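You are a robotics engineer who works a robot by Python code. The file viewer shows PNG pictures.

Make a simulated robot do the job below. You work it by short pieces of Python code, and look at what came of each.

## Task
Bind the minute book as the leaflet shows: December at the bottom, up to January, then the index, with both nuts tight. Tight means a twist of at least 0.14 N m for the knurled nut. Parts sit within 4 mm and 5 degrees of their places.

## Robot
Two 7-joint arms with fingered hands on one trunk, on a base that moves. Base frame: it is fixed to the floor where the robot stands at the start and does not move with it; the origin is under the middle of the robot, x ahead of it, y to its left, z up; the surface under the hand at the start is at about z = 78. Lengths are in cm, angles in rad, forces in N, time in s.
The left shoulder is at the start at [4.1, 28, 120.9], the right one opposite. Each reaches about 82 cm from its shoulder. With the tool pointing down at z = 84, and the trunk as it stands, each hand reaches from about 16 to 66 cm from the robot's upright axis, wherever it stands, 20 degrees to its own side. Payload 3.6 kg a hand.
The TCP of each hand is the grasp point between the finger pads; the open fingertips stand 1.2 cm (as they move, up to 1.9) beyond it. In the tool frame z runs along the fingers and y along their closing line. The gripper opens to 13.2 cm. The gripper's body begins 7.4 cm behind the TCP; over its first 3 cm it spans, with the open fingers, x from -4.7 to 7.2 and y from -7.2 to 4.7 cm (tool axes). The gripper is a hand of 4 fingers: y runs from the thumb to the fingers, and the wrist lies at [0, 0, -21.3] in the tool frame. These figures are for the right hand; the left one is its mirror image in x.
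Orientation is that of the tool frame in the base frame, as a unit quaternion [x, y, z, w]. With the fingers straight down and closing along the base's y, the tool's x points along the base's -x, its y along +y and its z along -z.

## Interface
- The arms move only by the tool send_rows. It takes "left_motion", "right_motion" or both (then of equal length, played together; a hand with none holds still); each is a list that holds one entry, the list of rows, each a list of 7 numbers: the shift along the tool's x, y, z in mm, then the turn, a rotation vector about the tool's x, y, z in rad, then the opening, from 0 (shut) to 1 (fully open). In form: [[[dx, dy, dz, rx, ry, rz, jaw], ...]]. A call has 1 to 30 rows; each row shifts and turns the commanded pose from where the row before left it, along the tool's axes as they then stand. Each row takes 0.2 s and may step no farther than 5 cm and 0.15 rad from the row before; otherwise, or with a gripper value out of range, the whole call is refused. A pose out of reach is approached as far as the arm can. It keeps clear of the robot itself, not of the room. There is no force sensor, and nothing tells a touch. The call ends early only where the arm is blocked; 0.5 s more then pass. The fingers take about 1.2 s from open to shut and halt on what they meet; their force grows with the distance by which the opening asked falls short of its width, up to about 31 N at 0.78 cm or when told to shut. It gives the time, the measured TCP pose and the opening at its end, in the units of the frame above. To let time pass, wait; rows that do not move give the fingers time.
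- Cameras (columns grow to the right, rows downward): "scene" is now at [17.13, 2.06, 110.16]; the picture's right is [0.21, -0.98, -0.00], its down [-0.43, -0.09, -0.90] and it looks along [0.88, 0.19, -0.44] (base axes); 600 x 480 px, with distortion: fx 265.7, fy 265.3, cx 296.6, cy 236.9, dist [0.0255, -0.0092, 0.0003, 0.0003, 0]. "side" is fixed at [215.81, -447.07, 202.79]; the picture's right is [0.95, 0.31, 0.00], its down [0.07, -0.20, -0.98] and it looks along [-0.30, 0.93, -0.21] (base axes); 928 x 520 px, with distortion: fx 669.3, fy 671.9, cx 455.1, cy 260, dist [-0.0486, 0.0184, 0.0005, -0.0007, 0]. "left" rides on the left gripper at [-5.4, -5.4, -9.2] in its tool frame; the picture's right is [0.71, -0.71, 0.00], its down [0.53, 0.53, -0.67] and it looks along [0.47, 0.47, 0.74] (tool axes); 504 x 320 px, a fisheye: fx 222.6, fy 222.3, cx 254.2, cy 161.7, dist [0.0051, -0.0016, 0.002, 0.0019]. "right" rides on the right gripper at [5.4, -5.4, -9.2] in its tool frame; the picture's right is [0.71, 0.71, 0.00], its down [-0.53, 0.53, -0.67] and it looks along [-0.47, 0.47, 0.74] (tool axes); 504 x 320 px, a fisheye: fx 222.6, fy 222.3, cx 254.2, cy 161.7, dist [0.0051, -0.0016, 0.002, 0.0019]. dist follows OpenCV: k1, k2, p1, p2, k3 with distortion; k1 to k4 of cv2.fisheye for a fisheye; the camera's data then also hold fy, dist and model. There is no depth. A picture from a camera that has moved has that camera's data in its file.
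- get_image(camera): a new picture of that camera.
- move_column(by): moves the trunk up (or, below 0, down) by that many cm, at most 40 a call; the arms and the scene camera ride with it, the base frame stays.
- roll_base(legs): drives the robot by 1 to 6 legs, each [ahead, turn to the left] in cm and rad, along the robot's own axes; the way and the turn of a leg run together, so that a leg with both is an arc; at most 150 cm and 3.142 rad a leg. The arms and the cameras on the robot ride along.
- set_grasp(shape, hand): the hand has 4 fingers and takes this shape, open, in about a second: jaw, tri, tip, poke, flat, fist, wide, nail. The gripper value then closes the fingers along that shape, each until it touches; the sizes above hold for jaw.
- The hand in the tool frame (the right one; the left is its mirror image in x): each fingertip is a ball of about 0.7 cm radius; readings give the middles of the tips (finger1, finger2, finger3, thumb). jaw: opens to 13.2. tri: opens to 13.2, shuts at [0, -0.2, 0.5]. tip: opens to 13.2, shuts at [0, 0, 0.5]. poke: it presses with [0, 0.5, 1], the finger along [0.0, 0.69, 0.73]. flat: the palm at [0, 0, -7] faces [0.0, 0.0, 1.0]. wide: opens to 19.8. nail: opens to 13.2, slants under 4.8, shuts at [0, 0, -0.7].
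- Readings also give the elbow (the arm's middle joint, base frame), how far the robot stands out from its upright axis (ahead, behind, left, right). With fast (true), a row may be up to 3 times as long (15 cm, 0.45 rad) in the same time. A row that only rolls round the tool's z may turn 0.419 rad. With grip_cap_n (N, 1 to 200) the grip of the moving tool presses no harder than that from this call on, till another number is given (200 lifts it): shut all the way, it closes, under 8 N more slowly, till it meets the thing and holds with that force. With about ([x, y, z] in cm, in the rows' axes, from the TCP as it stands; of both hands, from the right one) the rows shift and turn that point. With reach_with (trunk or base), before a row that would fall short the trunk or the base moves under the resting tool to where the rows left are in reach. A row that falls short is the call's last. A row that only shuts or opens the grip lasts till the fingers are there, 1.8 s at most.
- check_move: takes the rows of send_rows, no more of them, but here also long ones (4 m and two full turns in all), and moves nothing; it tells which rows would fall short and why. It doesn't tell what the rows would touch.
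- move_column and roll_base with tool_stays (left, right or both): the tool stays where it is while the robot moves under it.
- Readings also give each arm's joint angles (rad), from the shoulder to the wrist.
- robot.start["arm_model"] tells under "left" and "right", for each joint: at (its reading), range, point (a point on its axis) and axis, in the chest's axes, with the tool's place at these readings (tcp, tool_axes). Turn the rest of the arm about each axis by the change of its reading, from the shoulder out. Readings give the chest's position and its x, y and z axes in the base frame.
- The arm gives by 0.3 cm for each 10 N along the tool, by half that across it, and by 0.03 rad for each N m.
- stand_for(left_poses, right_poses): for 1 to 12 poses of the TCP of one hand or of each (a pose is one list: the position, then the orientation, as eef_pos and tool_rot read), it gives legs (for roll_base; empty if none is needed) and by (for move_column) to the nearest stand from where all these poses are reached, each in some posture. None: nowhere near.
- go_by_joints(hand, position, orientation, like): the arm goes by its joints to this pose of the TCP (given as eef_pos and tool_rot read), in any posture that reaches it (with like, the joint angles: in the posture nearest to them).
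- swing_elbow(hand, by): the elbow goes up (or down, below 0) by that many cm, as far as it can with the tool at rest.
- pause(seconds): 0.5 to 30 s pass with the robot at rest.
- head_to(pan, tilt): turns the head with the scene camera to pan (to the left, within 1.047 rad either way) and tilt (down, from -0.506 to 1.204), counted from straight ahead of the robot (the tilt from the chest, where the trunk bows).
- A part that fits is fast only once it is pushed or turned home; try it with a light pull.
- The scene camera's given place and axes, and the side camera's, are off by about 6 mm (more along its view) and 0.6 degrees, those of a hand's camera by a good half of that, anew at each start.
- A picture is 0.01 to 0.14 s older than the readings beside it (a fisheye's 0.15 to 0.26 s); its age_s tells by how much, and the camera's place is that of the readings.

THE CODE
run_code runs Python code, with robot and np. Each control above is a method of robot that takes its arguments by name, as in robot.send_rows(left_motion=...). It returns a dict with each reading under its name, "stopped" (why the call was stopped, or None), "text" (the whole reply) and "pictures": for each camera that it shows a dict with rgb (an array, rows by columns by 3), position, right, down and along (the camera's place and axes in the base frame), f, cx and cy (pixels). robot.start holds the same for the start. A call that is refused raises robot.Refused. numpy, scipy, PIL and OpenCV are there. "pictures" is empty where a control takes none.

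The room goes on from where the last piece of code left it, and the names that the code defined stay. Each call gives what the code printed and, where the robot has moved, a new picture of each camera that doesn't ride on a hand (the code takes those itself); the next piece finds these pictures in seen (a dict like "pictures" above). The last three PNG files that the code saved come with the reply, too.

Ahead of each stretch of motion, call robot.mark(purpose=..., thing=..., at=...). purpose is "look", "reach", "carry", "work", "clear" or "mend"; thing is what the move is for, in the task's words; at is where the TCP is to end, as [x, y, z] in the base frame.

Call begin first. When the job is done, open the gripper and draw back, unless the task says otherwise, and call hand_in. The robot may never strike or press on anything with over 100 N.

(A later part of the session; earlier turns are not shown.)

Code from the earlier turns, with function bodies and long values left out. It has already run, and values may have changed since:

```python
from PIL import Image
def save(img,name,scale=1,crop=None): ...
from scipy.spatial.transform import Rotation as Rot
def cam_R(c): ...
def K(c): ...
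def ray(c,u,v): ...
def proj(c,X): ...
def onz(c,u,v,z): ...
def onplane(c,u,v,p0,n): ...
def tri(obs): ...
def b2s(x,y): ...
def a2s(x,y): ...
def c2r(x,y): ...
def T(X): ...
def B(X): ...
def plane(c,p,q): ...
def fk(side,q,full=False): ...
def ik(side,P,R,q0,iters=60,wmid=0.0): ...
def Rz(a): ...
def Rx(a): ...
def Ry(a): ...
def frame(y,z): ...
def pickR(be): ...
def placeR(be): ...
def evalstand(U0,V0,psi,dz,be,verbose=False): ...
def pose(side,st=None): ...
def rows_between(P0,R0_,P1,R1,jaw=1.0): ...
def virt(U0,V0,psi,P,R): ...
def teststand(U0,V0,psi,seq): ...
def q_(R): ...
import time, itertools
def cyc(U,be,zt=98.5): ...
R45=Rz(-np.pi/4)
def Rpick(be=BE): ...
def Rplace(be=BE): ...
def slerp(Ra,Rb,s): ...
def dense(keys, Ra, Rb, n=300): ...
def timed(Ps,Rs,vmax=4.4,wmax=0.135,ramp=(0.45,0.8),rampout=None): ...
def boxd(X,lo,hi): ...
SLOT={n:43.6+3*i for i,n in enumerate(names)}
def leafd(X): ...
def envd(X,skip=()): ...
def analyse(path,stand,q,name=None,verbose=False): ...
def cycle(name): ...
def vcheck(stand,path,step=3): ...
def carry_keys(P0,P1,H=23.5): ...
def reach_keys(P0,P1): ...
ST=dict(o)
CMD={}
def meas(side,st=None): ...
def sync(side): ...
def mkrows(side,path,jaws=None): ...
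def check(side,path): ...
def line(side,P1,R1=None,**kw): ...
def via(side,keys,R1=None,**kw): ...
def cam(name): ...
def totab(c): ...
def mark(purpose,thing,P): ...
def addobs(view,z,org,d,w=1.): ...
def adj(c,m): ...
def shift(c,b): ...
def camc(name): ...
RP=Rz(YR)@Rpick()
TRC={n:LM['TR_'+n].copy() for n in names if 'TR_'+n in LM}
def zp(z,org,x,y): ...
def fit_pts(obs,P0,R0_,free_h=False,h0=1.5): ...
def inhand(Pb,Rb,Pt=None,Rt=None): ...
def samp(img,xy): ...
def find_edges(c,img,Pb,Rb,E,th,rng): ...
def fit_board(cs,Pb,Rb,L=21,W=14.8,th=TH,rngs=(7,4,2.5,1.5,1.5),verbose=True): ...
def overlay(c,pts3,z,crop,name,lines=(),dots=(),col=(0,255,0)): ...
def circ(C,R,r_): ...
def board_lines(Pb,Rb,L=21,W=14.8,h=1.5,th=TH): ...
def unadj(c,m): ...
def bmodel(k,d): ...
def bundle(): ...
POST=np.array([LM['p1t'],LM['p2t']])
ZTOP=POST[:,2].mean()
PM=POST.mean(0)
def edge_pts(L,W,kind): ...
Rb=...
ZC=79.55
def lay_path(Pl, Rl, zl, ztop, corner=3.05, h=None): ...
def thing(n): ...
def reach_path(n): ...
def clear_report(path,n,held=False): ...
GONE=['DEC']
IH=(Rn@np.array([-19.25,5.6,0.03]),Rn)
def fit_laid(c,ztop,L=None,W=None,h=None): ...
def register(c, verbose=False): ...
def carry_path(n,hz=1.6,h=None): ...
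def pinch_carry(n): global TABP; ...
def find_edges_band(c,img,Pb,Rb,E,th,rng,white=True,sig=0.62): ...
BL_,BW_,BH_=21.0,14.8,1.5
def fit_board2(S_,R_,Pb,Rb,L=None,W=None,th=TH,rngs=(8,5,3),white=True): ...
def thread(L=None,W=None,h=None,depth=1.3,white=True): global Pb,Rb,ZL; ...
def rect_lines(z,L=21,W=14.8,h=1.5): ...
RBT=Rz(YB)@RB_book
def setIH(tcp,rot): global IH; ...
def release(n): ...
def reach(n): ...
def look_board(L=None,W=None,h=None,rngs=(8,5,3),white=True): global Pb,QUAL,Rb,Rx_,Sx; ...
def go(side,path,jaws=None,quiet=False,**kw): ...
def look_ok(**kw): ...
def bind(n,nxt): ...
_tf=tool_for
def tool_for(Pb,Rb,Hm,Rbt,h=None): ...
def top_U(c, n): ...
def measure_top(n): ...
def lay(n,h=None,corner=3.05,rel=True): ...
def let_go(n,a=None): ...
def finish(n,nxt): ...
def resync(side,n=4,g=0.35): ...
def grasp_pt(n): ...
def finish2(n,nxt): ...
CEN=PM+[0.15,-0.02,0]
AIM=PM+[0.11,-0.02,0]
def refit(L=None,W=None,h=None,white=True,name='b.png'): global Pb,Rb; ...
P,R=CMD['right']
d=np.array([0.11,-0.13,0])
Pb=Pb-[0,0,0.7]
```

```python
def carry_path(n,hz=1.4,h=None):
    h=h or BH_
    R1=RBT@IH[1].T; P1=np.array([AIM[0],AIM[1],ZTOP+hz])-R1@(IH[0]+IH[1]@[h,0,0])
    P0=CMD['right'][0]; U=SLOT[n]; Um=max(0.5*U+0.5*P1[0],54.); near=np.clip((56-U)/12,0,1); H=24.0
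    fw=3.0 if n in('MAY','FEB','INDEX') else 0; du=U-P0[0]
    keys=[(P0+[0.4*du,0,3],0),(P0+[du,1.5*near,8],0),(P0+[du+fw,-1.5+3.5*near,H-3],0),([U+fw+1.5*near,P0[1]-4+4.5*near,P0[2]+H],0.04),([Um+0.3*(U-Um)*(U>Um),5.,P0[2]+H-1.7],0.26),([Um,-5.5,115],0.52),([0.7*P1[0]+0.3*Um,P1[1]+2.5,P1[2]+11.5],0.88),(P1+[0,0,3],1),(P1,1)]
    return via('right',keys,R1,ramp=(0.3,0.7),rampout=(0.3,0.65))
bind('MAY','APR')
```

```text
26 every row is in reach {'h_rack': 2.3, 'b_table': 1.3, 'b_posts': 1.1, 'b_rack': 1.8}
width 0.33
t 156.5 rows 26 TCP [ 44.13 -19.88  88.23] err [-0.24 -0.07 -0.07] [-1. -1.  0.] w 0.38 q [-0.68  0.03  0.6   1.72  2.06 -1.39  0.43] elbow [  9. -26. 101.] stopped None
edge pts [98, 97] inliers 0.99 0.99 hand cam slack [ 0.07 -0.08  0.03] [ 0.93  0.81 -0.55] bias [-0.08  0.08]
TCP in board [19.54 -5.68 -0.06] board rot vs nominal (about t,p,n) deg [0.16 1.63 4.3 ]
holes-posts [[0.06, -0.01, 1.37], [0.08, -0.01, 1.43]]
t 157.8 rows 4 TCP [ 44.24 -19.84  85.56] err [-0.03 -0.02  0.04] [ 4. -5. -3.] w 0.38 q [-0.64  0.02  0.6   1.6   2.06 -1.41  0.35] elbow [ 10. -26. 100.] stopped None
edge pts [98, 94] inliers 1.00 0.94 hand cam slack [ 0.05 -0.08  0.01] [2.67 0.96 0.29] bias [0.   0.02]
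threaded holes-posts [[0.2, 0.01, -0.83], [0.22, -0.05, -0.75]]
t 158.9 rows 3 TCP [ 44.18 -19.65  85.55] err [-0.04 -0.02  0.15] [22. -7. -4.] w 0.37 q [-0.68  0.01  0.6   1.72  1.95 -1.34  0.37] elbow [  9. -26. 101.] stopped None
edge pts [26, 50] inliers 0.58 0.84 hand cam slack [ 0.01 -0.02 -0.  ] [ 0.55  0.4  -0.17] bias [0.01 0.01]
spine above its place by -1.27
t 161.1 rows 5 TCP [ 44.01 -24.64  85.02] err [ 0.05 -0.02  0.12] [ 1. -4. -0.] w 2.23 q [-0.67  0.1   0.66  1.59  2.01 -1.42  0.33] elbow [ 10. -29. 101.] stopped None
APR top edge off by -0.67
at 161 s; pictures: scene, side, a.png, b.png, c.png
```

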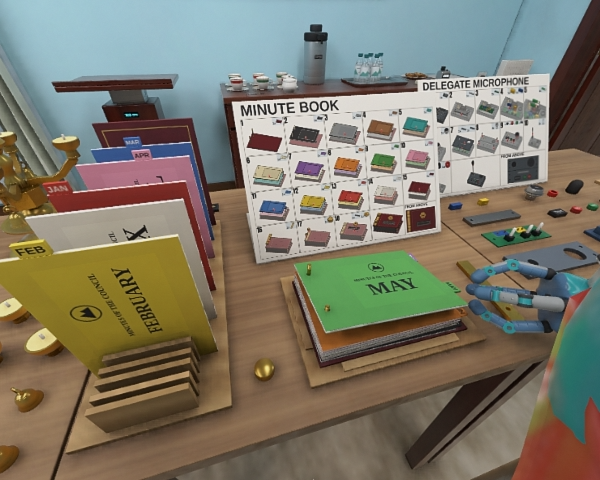

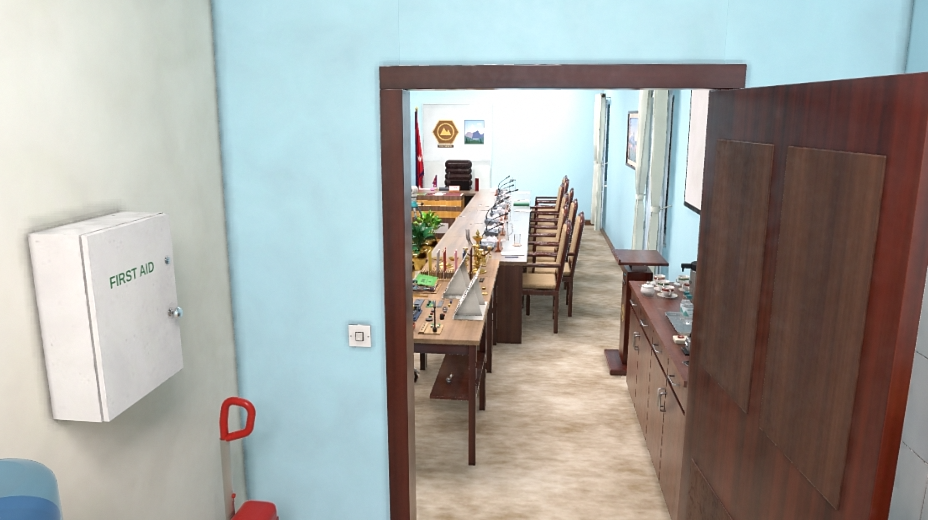

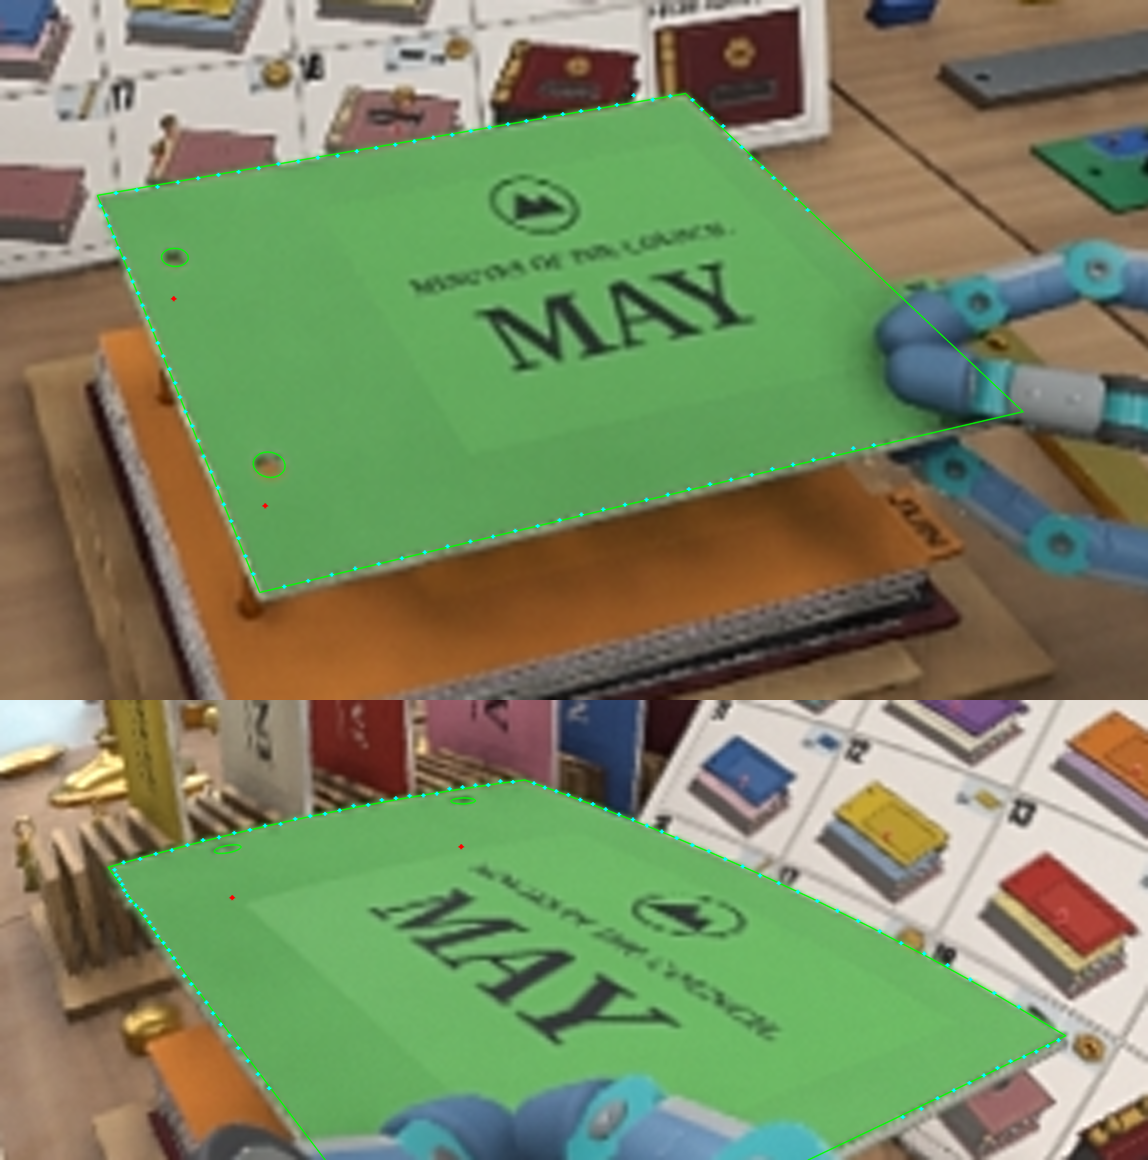

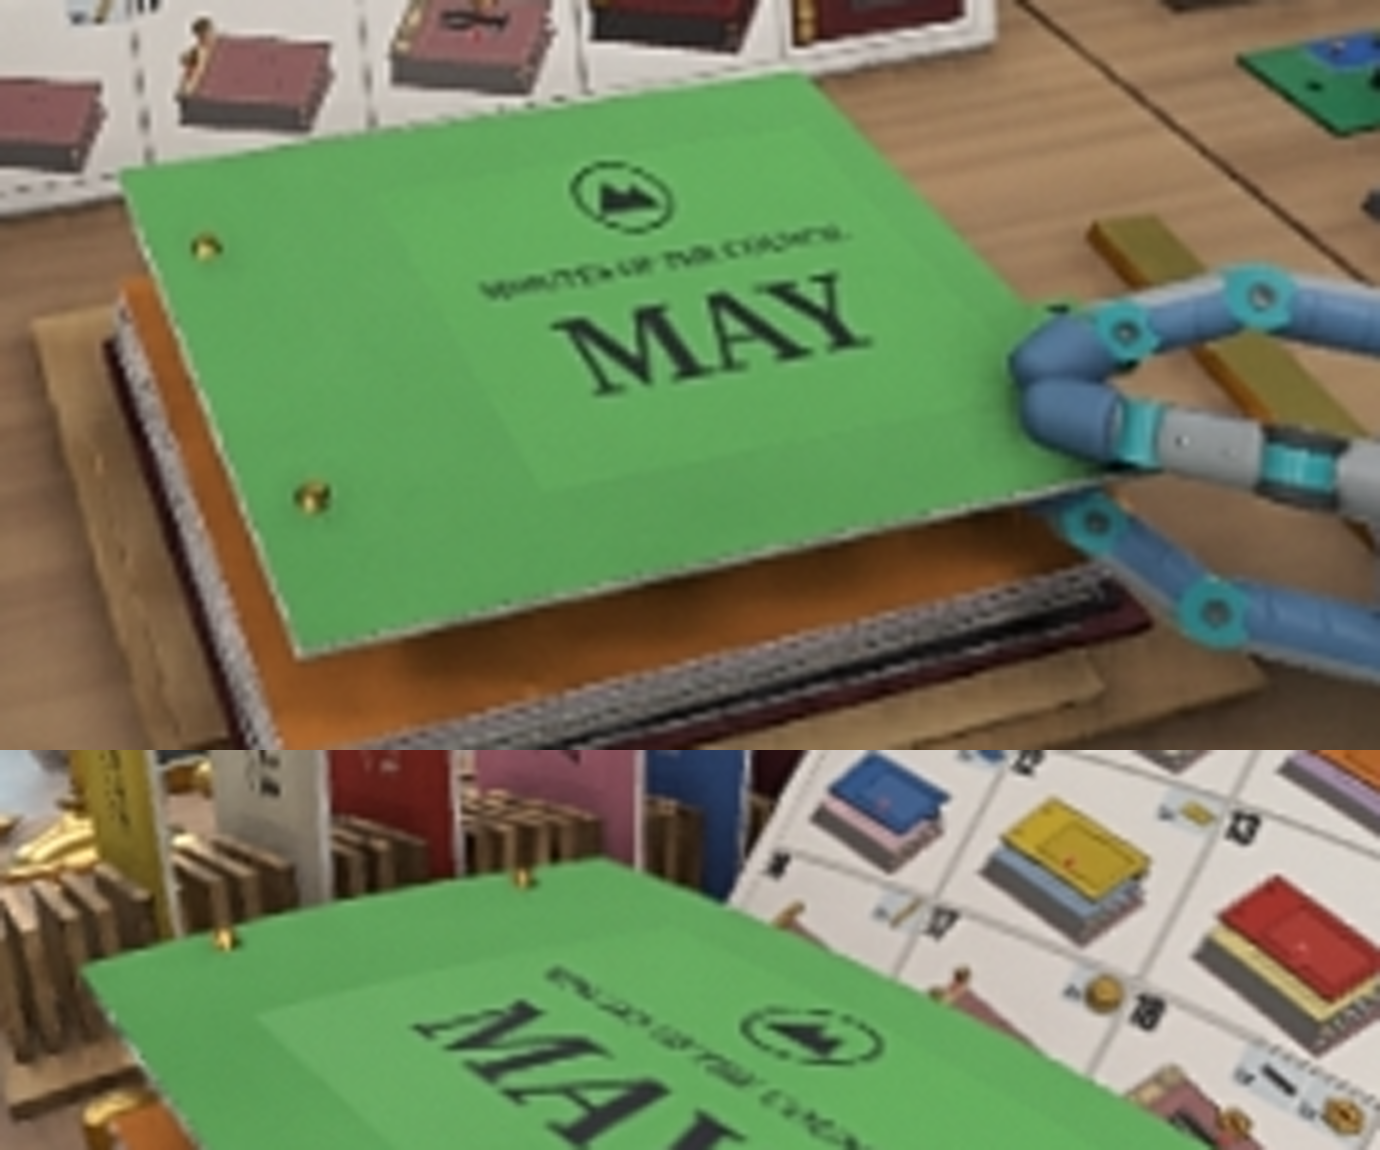

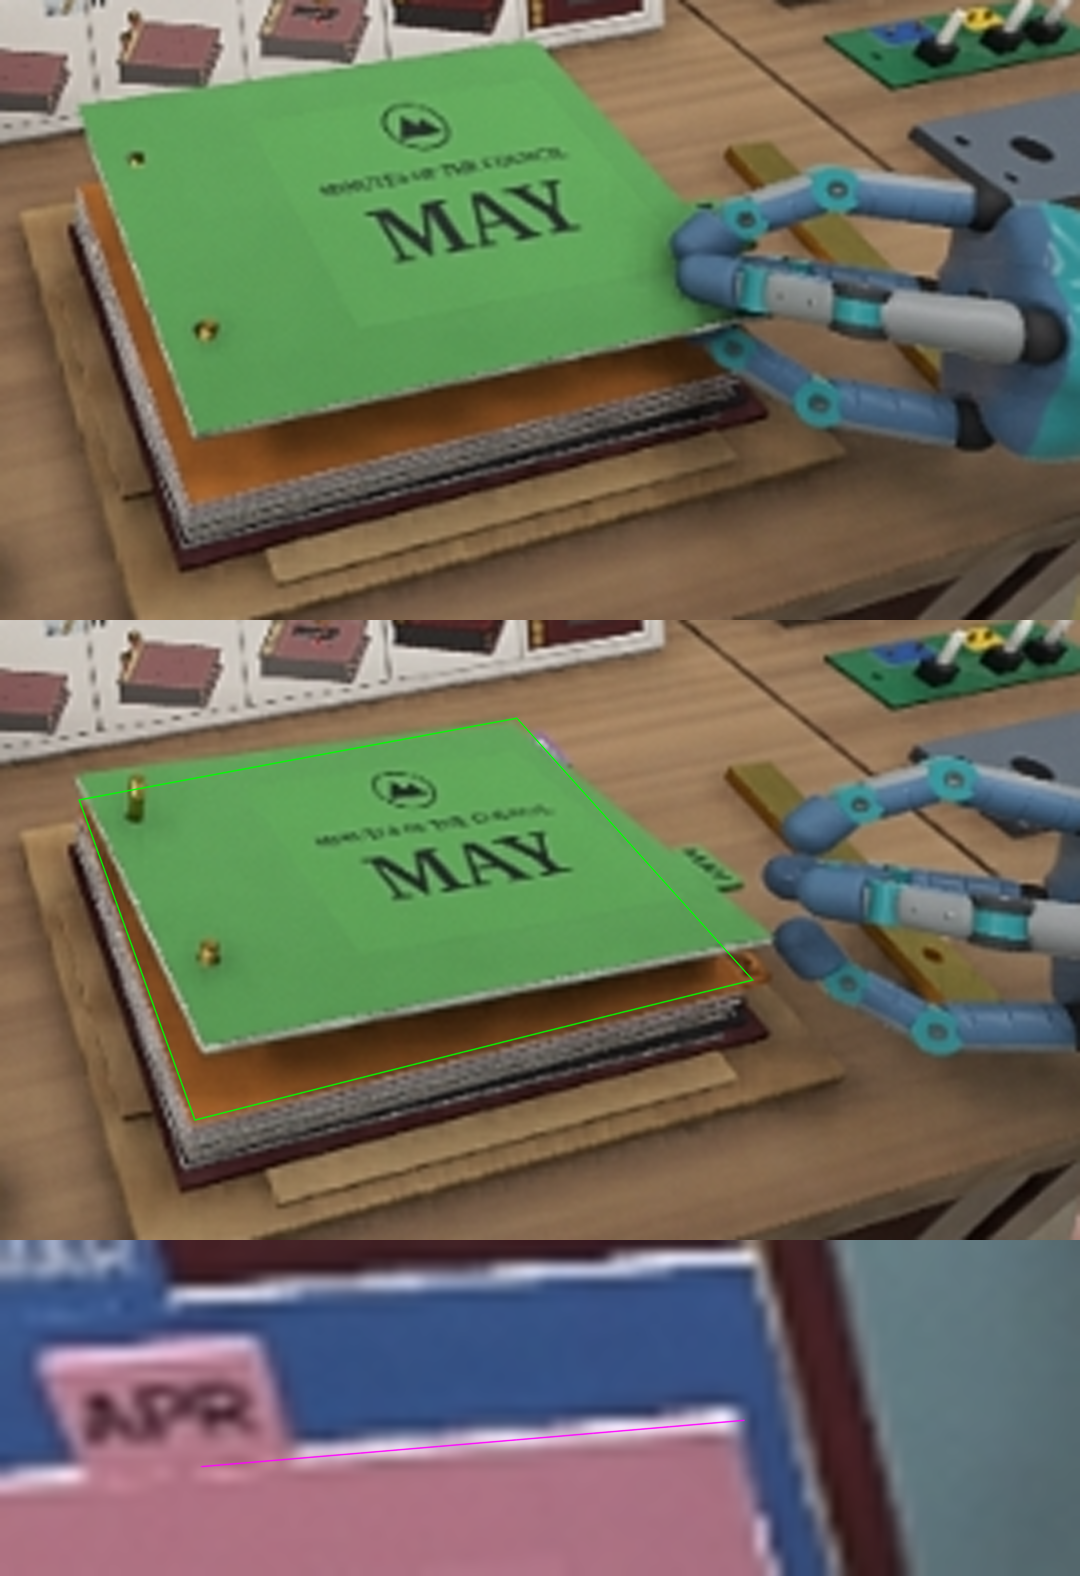

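```python
GONE.remove('MAY')
Sm=register(camc('scene')); Rm=camc('right')
overlay(Sm,[],7,(280,235,500,375),'a.png'); overlay(Rm,[],5,(110,10,420,210),'b.png')
```

```text
at 161 s; pictures: a.png, b.png
```

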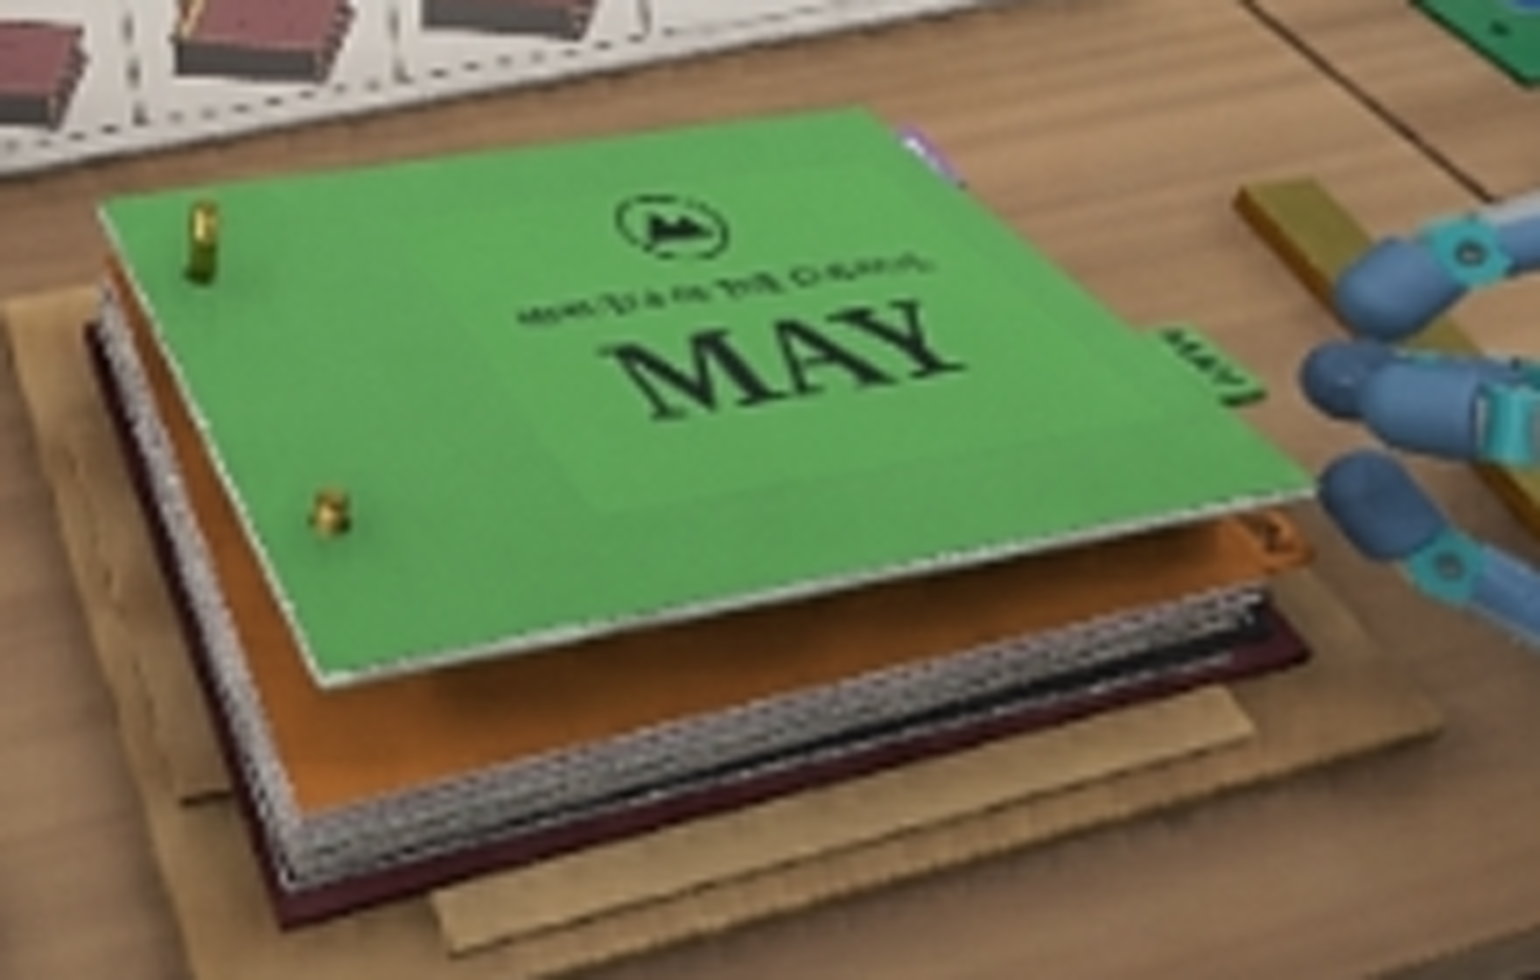

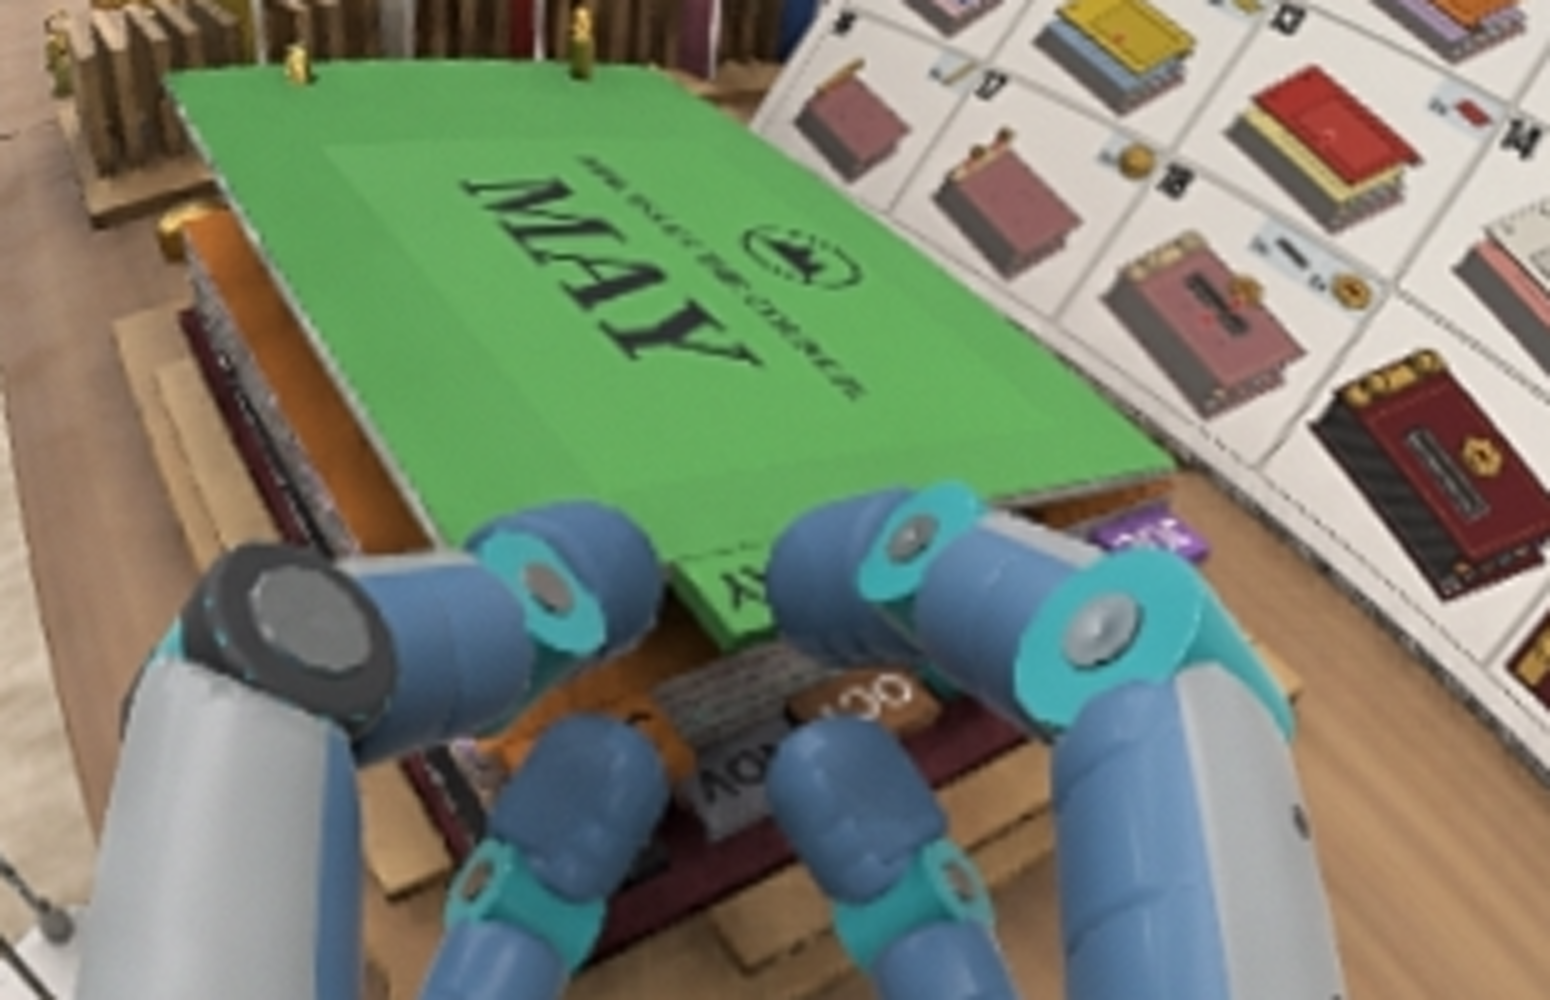

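```python
obs=[(Sm,k,zp(7,(280,235),*p)) for k,p in dict(BR=(328,673),BL=(101,201),TL=(860,104),TR=(1316,481)).items()]+[(Rm,k,zp(5,(110,10),*p)) for k,p in dict(BR=(165,75),BL=(655,67),TL=(1180,464)).items()]
P_,R_,_,e=fit_pts(obs,np.array([50,-0.3,85.5]),RBT); print(e.round(1).tolist())
keep=CMD['right']; CMD['right']=(P_+R_@[19.5,-5.6,0],keep[1])
Pb,Rb,F,Rr,q=fit_board2(Sm,Rm,P_,R_,rngs=(3,)); CMD['right']=keep
print('holes-posts',[Pb+Rb@[1.5,s,0]-p for s,p in zip((-4,4),POST)],'rot',np.degrees(Rot.from_matrix(RBT.T@Rb).as_rotvec()))
print('corners',[Pb+Rb@[t,p,0] for t,p in((0,-7.4),(0,7.4),(21,7.4),(21,-7.4))],'grip pt',Pb+Rb@[19.6,-5.9,0],'stack top',ZC+0.4*len(GONE))
print(CMD['right'][0])
```

```text
[[1.1, 0.1], [0.7, 0.0], [0.2, 0.3], [-0.1, 0.0], [1.4, 0.1], [0.2, 0.1], [-1.4, -1.0]]
edge pts [97, 84] inliers 1.00 0.98 hand cam slack [ 0.07 -0.05  0.03] [1.49 1.01 1.71] bias [-0.13  0.11]
holes-posts [array([ 0.19, -0.04, -1.3 ]), array([ 0.12,  0.02, -2.5 ])] rot [-8.78  4.5   0.26]
corners [array([42.95, -0.32, 86.25]), array([57.57, -0.31, 84.  ]), array([ 57.33, -21.24,  82.35]), array([ 42.71, -21.25,  84.6 ])] grip pt [ 44.21 -19.86  84.48] stack top 82.35
[ 43.94 -24.64  84.92]
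at 161 s; pictures: none, as the robot has not moved
```

```python
az=0.55; pit=0.72
a=np.array([np.sin(az)*np.cos(pit),np.cos(az)*np.cos(pit),-np.sin(pit)])
Rpress=frame([0,0,-1],a)@R45
P0=CMD['right'][0]; Pp=np.array([45.4,-10.5,88.6])
path=via('right',[(P0+[0.2,0.3,4],0.2),([45,-16,90.3],0.75),(Pp,1)],Rpress,rampout=(0.4,0.7))+[(Pp-[0,0,z],Rpress) for z in(0.6,1.2,1.8,2.4)]
print(len(path),check('right',path))
mark('mend',thing('MAY'),path[-1][0])
go('right',path)
time.sleep(0.4)
Sm=register(camc('scene')); Rm=camc('right')
overlay(Sm,[],6,(275,215,515,385),'a.png',rect_lines(ZC+3.2)); overlay(Rm,[],3,(0,0,504,320),'b.png')
print(ST['right_fingertips'])
```

```text
11 every row is in reach
t 163.6 rows 11 TCP [ 45.4  -10.42  86.1 ] err [-0.    0.08 -0.1 ] [ 3.  0. -1.] w 2.23 q [-0.72  0.08  0.23  2.29  0.99 -1.11  1.32] elbow [  8. -27. 101.] stopped None
[[1.65, -0.04, 0.49], [-0.01, 1.8, 0.51], [-1.83, 0.03, 0.49], [0.0, -1.76, 0.46]]
at 164 s; pictures: scene, side, a.png, b.png
```

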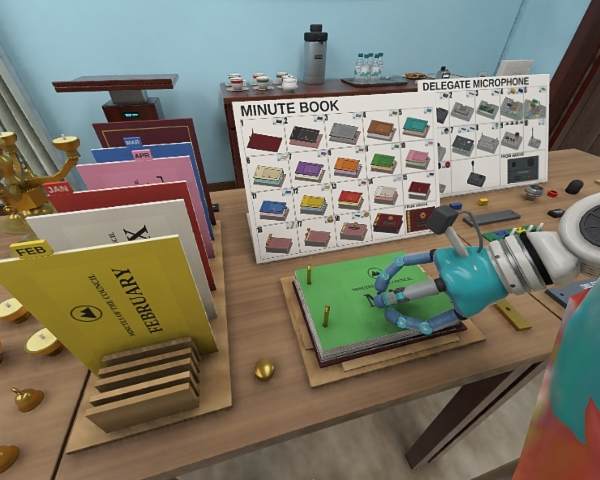

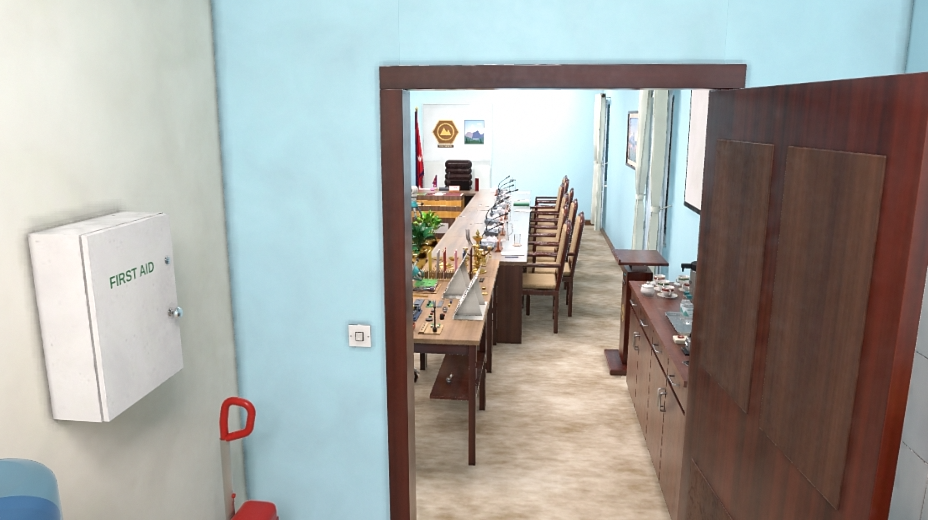

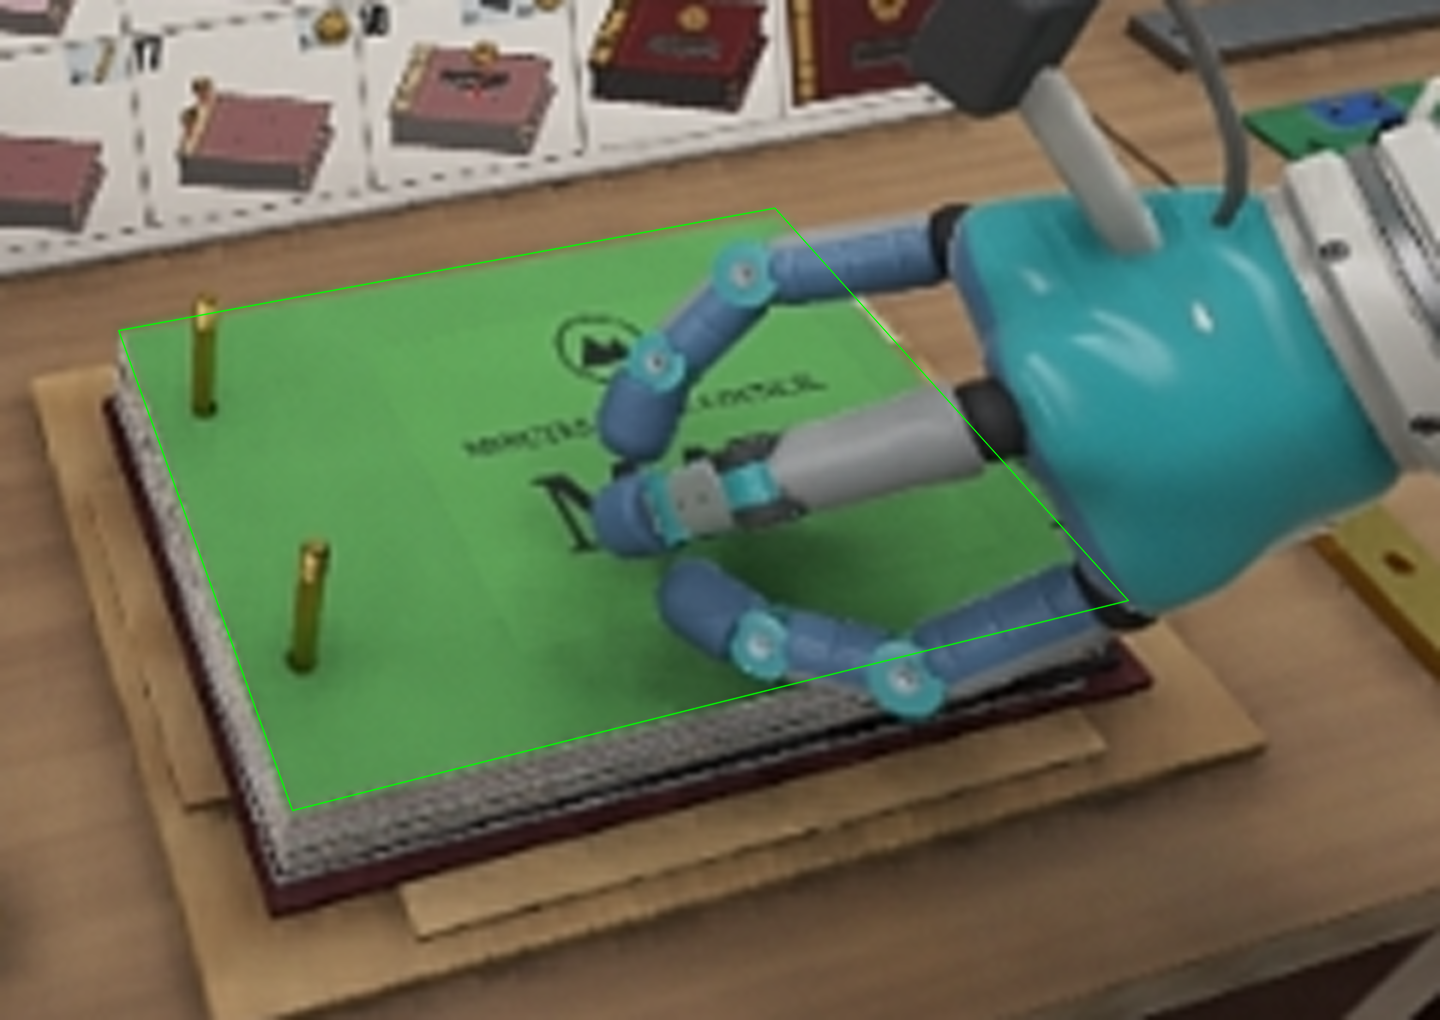

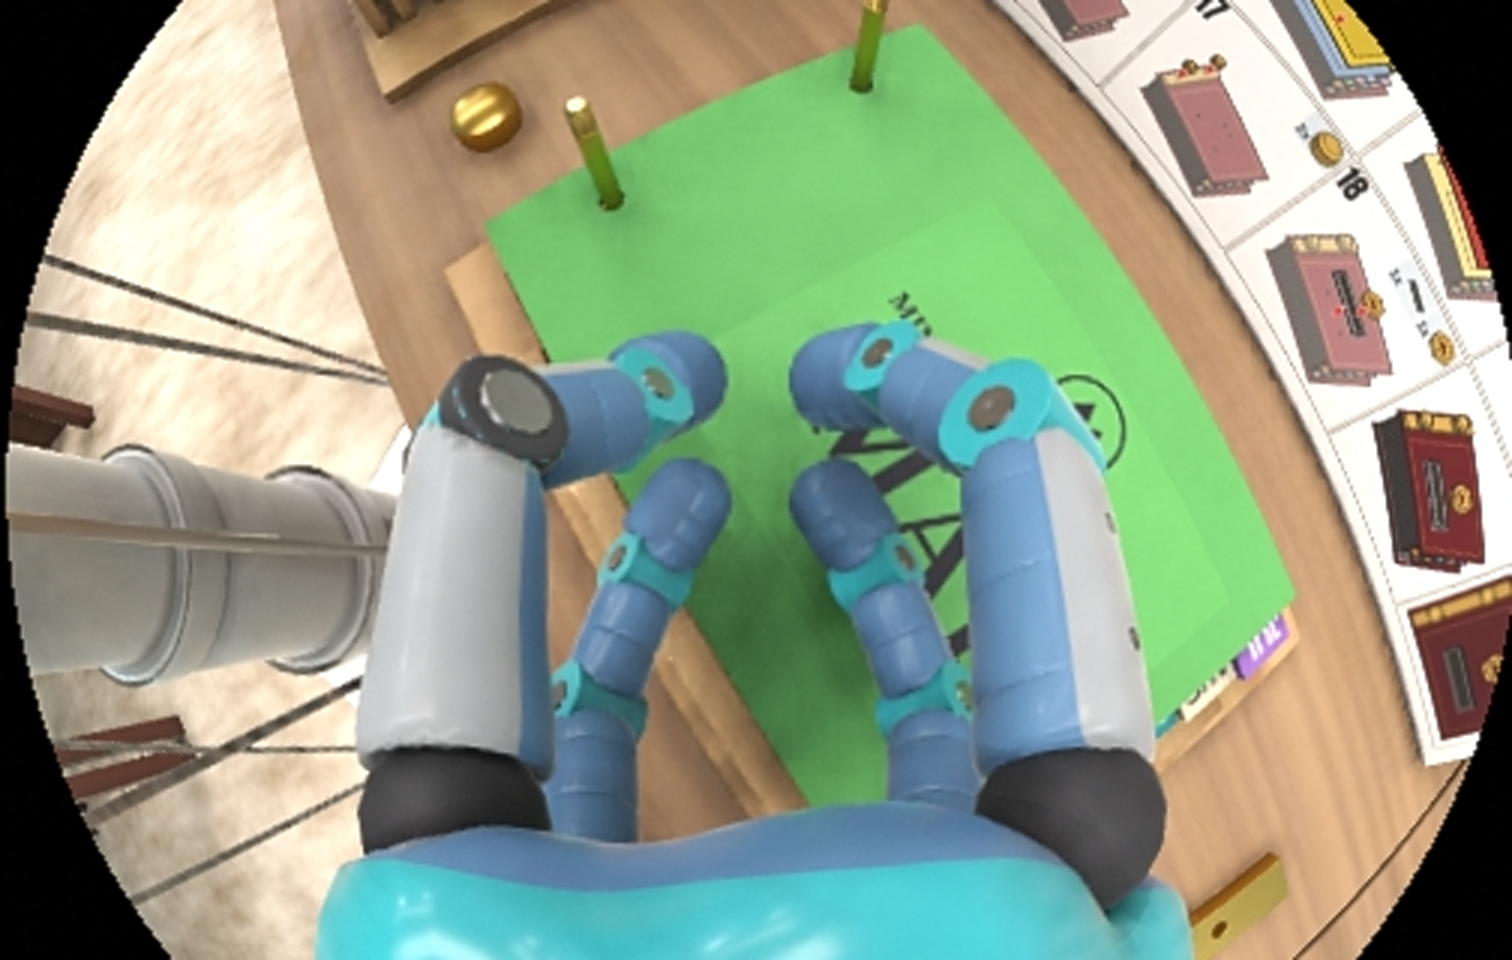

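```python
GONE.append('MAY')
overlay(Rm,list(POST)+[[p[0],p[1],82.75] for p in POST],8,(145,0,330,100),'a.png')
obs=[(Sm,k,zp(6,(275,215),*p)) for k,p in dict(BR=(292,812),BL=(121,335)).items()]+[(Rm,k,zp(3,(0,0),*p)) for k,p in dict(BR=(485,224),BL=(924,24),TL=(1296,595)).items()]
P_,R_,_,e=fit_pts(obs,np.array([50,-0.3,82.5]),RBT); print(e.round(1).tolist(),P_,np.degrees(Rot.from_matrix(RBT.T@R_).as_rotvec()))
for k,p in dict(BR=(485,224),BL=(924,24),TL=(1296,595),front=(806,806),front2=(690,615),far=(1130,290)).items(): print(k,RBT.T@(onz(Rm,*zp(3,(0,0),*p),82.75)-CEN))
for k,p in dict(BR=(292,812),BL=(121,335),far=(700,231),front=(680,713)).items(): print(k,RBT.T@(onz(Sm,*zp(6,(275,215),*p),82.75)-CEN))
```

```text
[[-0.1, -0.1], [0.4, -0.1], [0.1, -0.0], [-0.3, -0.0], [0.0, -0.0]] [50.2  -0.41 82.27] [-0.31  0.18 -0.58]
BR [-1.3  -7.43 -4.15]
BL [-1.07  7.11 -4.15]
TL [19.43  6.82 -4.15]
front [15.7  -7.75 -4.15]
front2 [10.4  -7.65 -4.15]
far [ 9.31  6.72 -4.15]
BR [-1.53 -7.59 -4.15]
BL [-1.49  7.04 -4.15]
far [16.69  6.85 -4.15]
front [ 7.65 -7.58 -4.15]
at 164 s; pictures: a.png
```

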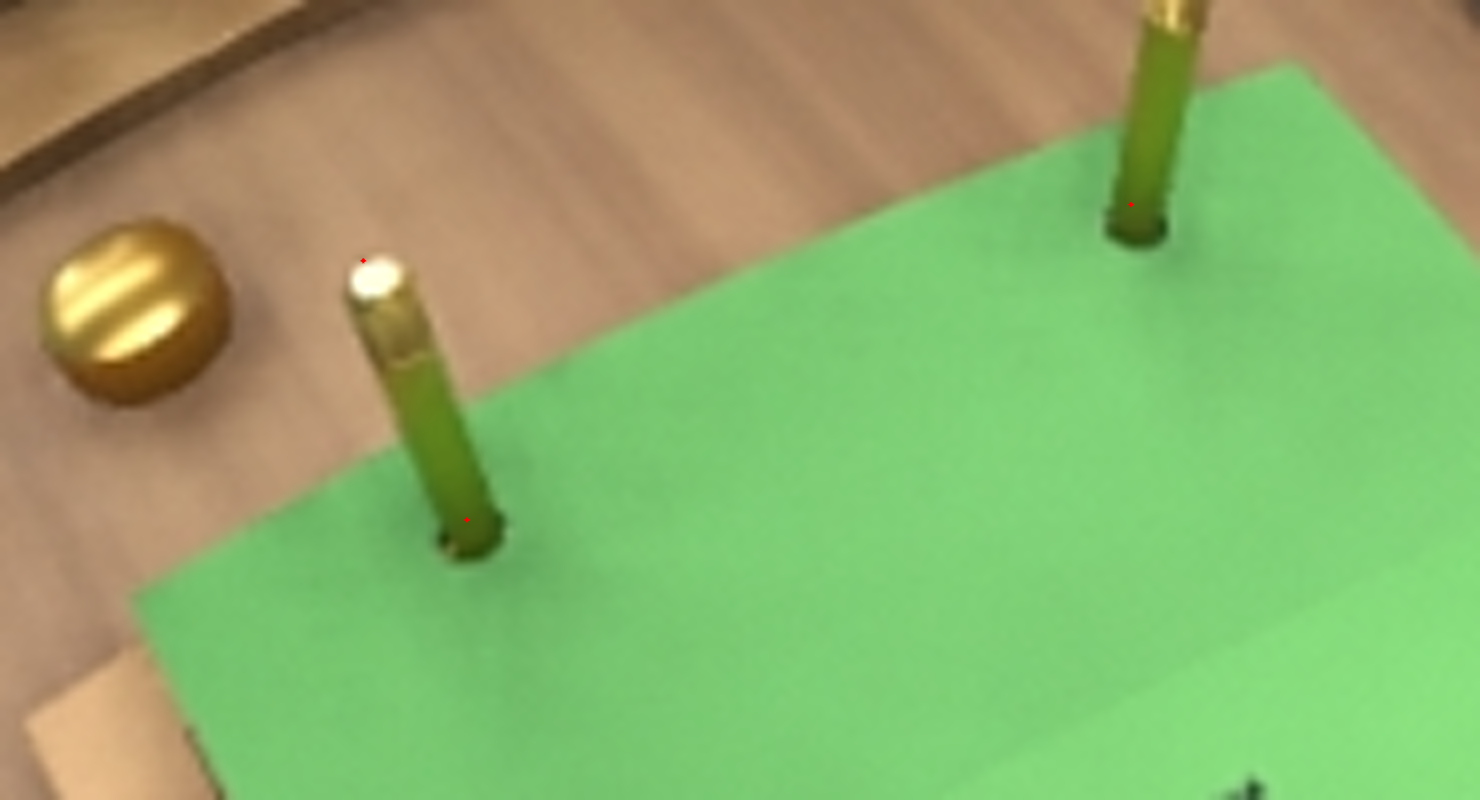

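```python
ZC=79.3; AIM=PM+[0.045,-0.01,0]; CEN=PM+[0.125,-0.01,0]
def tool_for(Pb,Rb,Hm,Rbt,h=None): return _tf(Pb,Rb,Hm,Rbt,h,wm=0.0)
def best_fit(cands,L=None,W=None,h=None,white=True):
    global Pb,Rb
    h=h or BH_
    time.sleep(0.3); S_=register(camc('scene')); Rr=camc('right'); best=None
    for P_,R_ in cands:
        try: r_=fit_board2(S_,Rr,P_,R_,L,W,rngs=(8,5,3),white=white)
        except Exception as e: continue
        sc=len(r_[2][0])*r_[4][0]+len(r_[2][1])*r_[4][1]
        if best is None or sc>best[0]: best=(sc,r_)
        if sc>160: break
    sc,(Pb,Rb,F,Rr,q)=best
    d=np.array([Pb+Rb@[h,s,0]-p for s,p in zip((-4,4),POST)]); print('score %d holes-posts'%sc,d.round(2).tolist())
    a=overlay(S_,[],5,(275,215,505,350),None,board_lines(Pb,Rb,L or BL_,W or BW_,h)[:1]); b=overlay(Rr,[],4,(125,15,413,100),None); Image.fromarray(np.vstack([a,b[:,:1150]])).save('b.png')
    if sc<140: raise RuntimeError('poor fit')
    return d
def hyp(z,h,tilt=0.):
    # board with its holes at height z, hinged at the grip
    Pt,_=CMD['right']; th=np.arcsin((Pt[2]-z)/18.); R=Rot.from_rotvec(-RBT[:,1]*th).as_matrix()@RBT
    return np.array([CEN[0],CEN[1],z])-R@[h,0,0],R
def thread(n,L=None,W=None,h=None,depth=1.5,white=True):
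    global ZL
    h=h or BH_; kw=dict(L=L,W=W,h=h,white=white)
    Hn=Pb+Rb@[h,0,0]; zs=Hn[2]-ZTOP
    P1,R1=tool_for(Pb,Rb,[AIM[0],AIM[1],ZTOP],RBT,h); big=np.linalg.norm((Hn-AIM)[:2])>0.3
    go('right',[(P1+[0,0,z],R1) for z in ([max(0.9,zs-0.2)] if big else [])+[0.7,0.3,-0.3,-0.9,-depth]])
    ZL=ZTOP-depth
    for k in range(3):
        d=best_fit([hyp(ZL,h),hyp(ZTOP-0.6,h),hyp(ZTOP,h)],**kw)
        if d[:,2].max()<-depth+0.38: return True
        off=(Pb+Rb@[h,0,0]-CEN)*[1,1,0]; m=np.linalg.norm(off)
        if m>0.35 or k==2: return False
        s=-off/max(m,1e-3)*(m+0.05); P,R=CMD['right']; print('caught; nudge',s)
        mark('mend',thing(n),P+s)
        go('right',[(P+0.7*s+[0,0,0.35],R),(P+1.2*s+[0,0,0.35],R),(P+s,R)])
        mark('carry',thing(n),[44.5,-19.5,ZC+3+0.4*len(GONE)])
def lay(n,L=None,W=None,h=None,corner=3.05,white=True):
    h=h or BH_
    zt=ZC+0.4*len(GONE); Pl,Rl=CMD['right']
    off=(Pb+Rb@[h,0,0]-CEN)*[1,1,0]*0.7
    go('right',[(p-off,r_) for p,r_ in lay_path(Pl,Rl,ZL,zt,corner)])
    d=best_fit([hyp(zt+0.5,h),hyp(ZL,h)],L,W,h,white); gap=d[:,2].max()+ZTOP-zt-0.42; print('spine gap %.2f'%gap)
    if abs(gap)>0.7: raise RuntimeError('look before letting go')
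    let_go(n)
def finish(n,nxt):
    if not thread(n): print('THREAD: check'); return
    finish2(n,nxt)
def reach_path(n,lift=None):
    Pg=grasp_pt(n); P0=CMD['right'][0]; U=Pg[0]; Um=max(0.45*U+0.55*P0[0],54.)
    zl=max(Pg[2]+7.5,108 if U>70 else 0)
    keys=[(P0+[1.5,0.5,7],0.06),([Um,-7,max(101,zl-3)],0.52),([max(U,0.75*U+0.25*Um),Pg[1]-4,zl],0.92),(Pg+[0,-0.3,5],1),(Pg+[0,0,3.5],1)]
    return via('right',keys,RP,rampout=(0.45,0.7))+[(Pg+[0,0,1.9],RP),(Pg+[0,0,0.6],RP),(Pg,RP)]
measure_top('APR'); TRC['APR'][0]+=0.05
reach('APR')
```

```text
APR top edge off by -0.67
22 every row is in reach {}
t 168.5 rows 22 TCP [68.31 15.26 98.43] err [ 0.11  0.3  -0.05] [3. 4. 0.] w 2.23 q [ 0.76  0.56 -0.45  1.5   1.08 -1.48  0.3 ] elbow [ 52. -18. 109.] stopped None
at 169 s; pictures: scene, side, c.png
```

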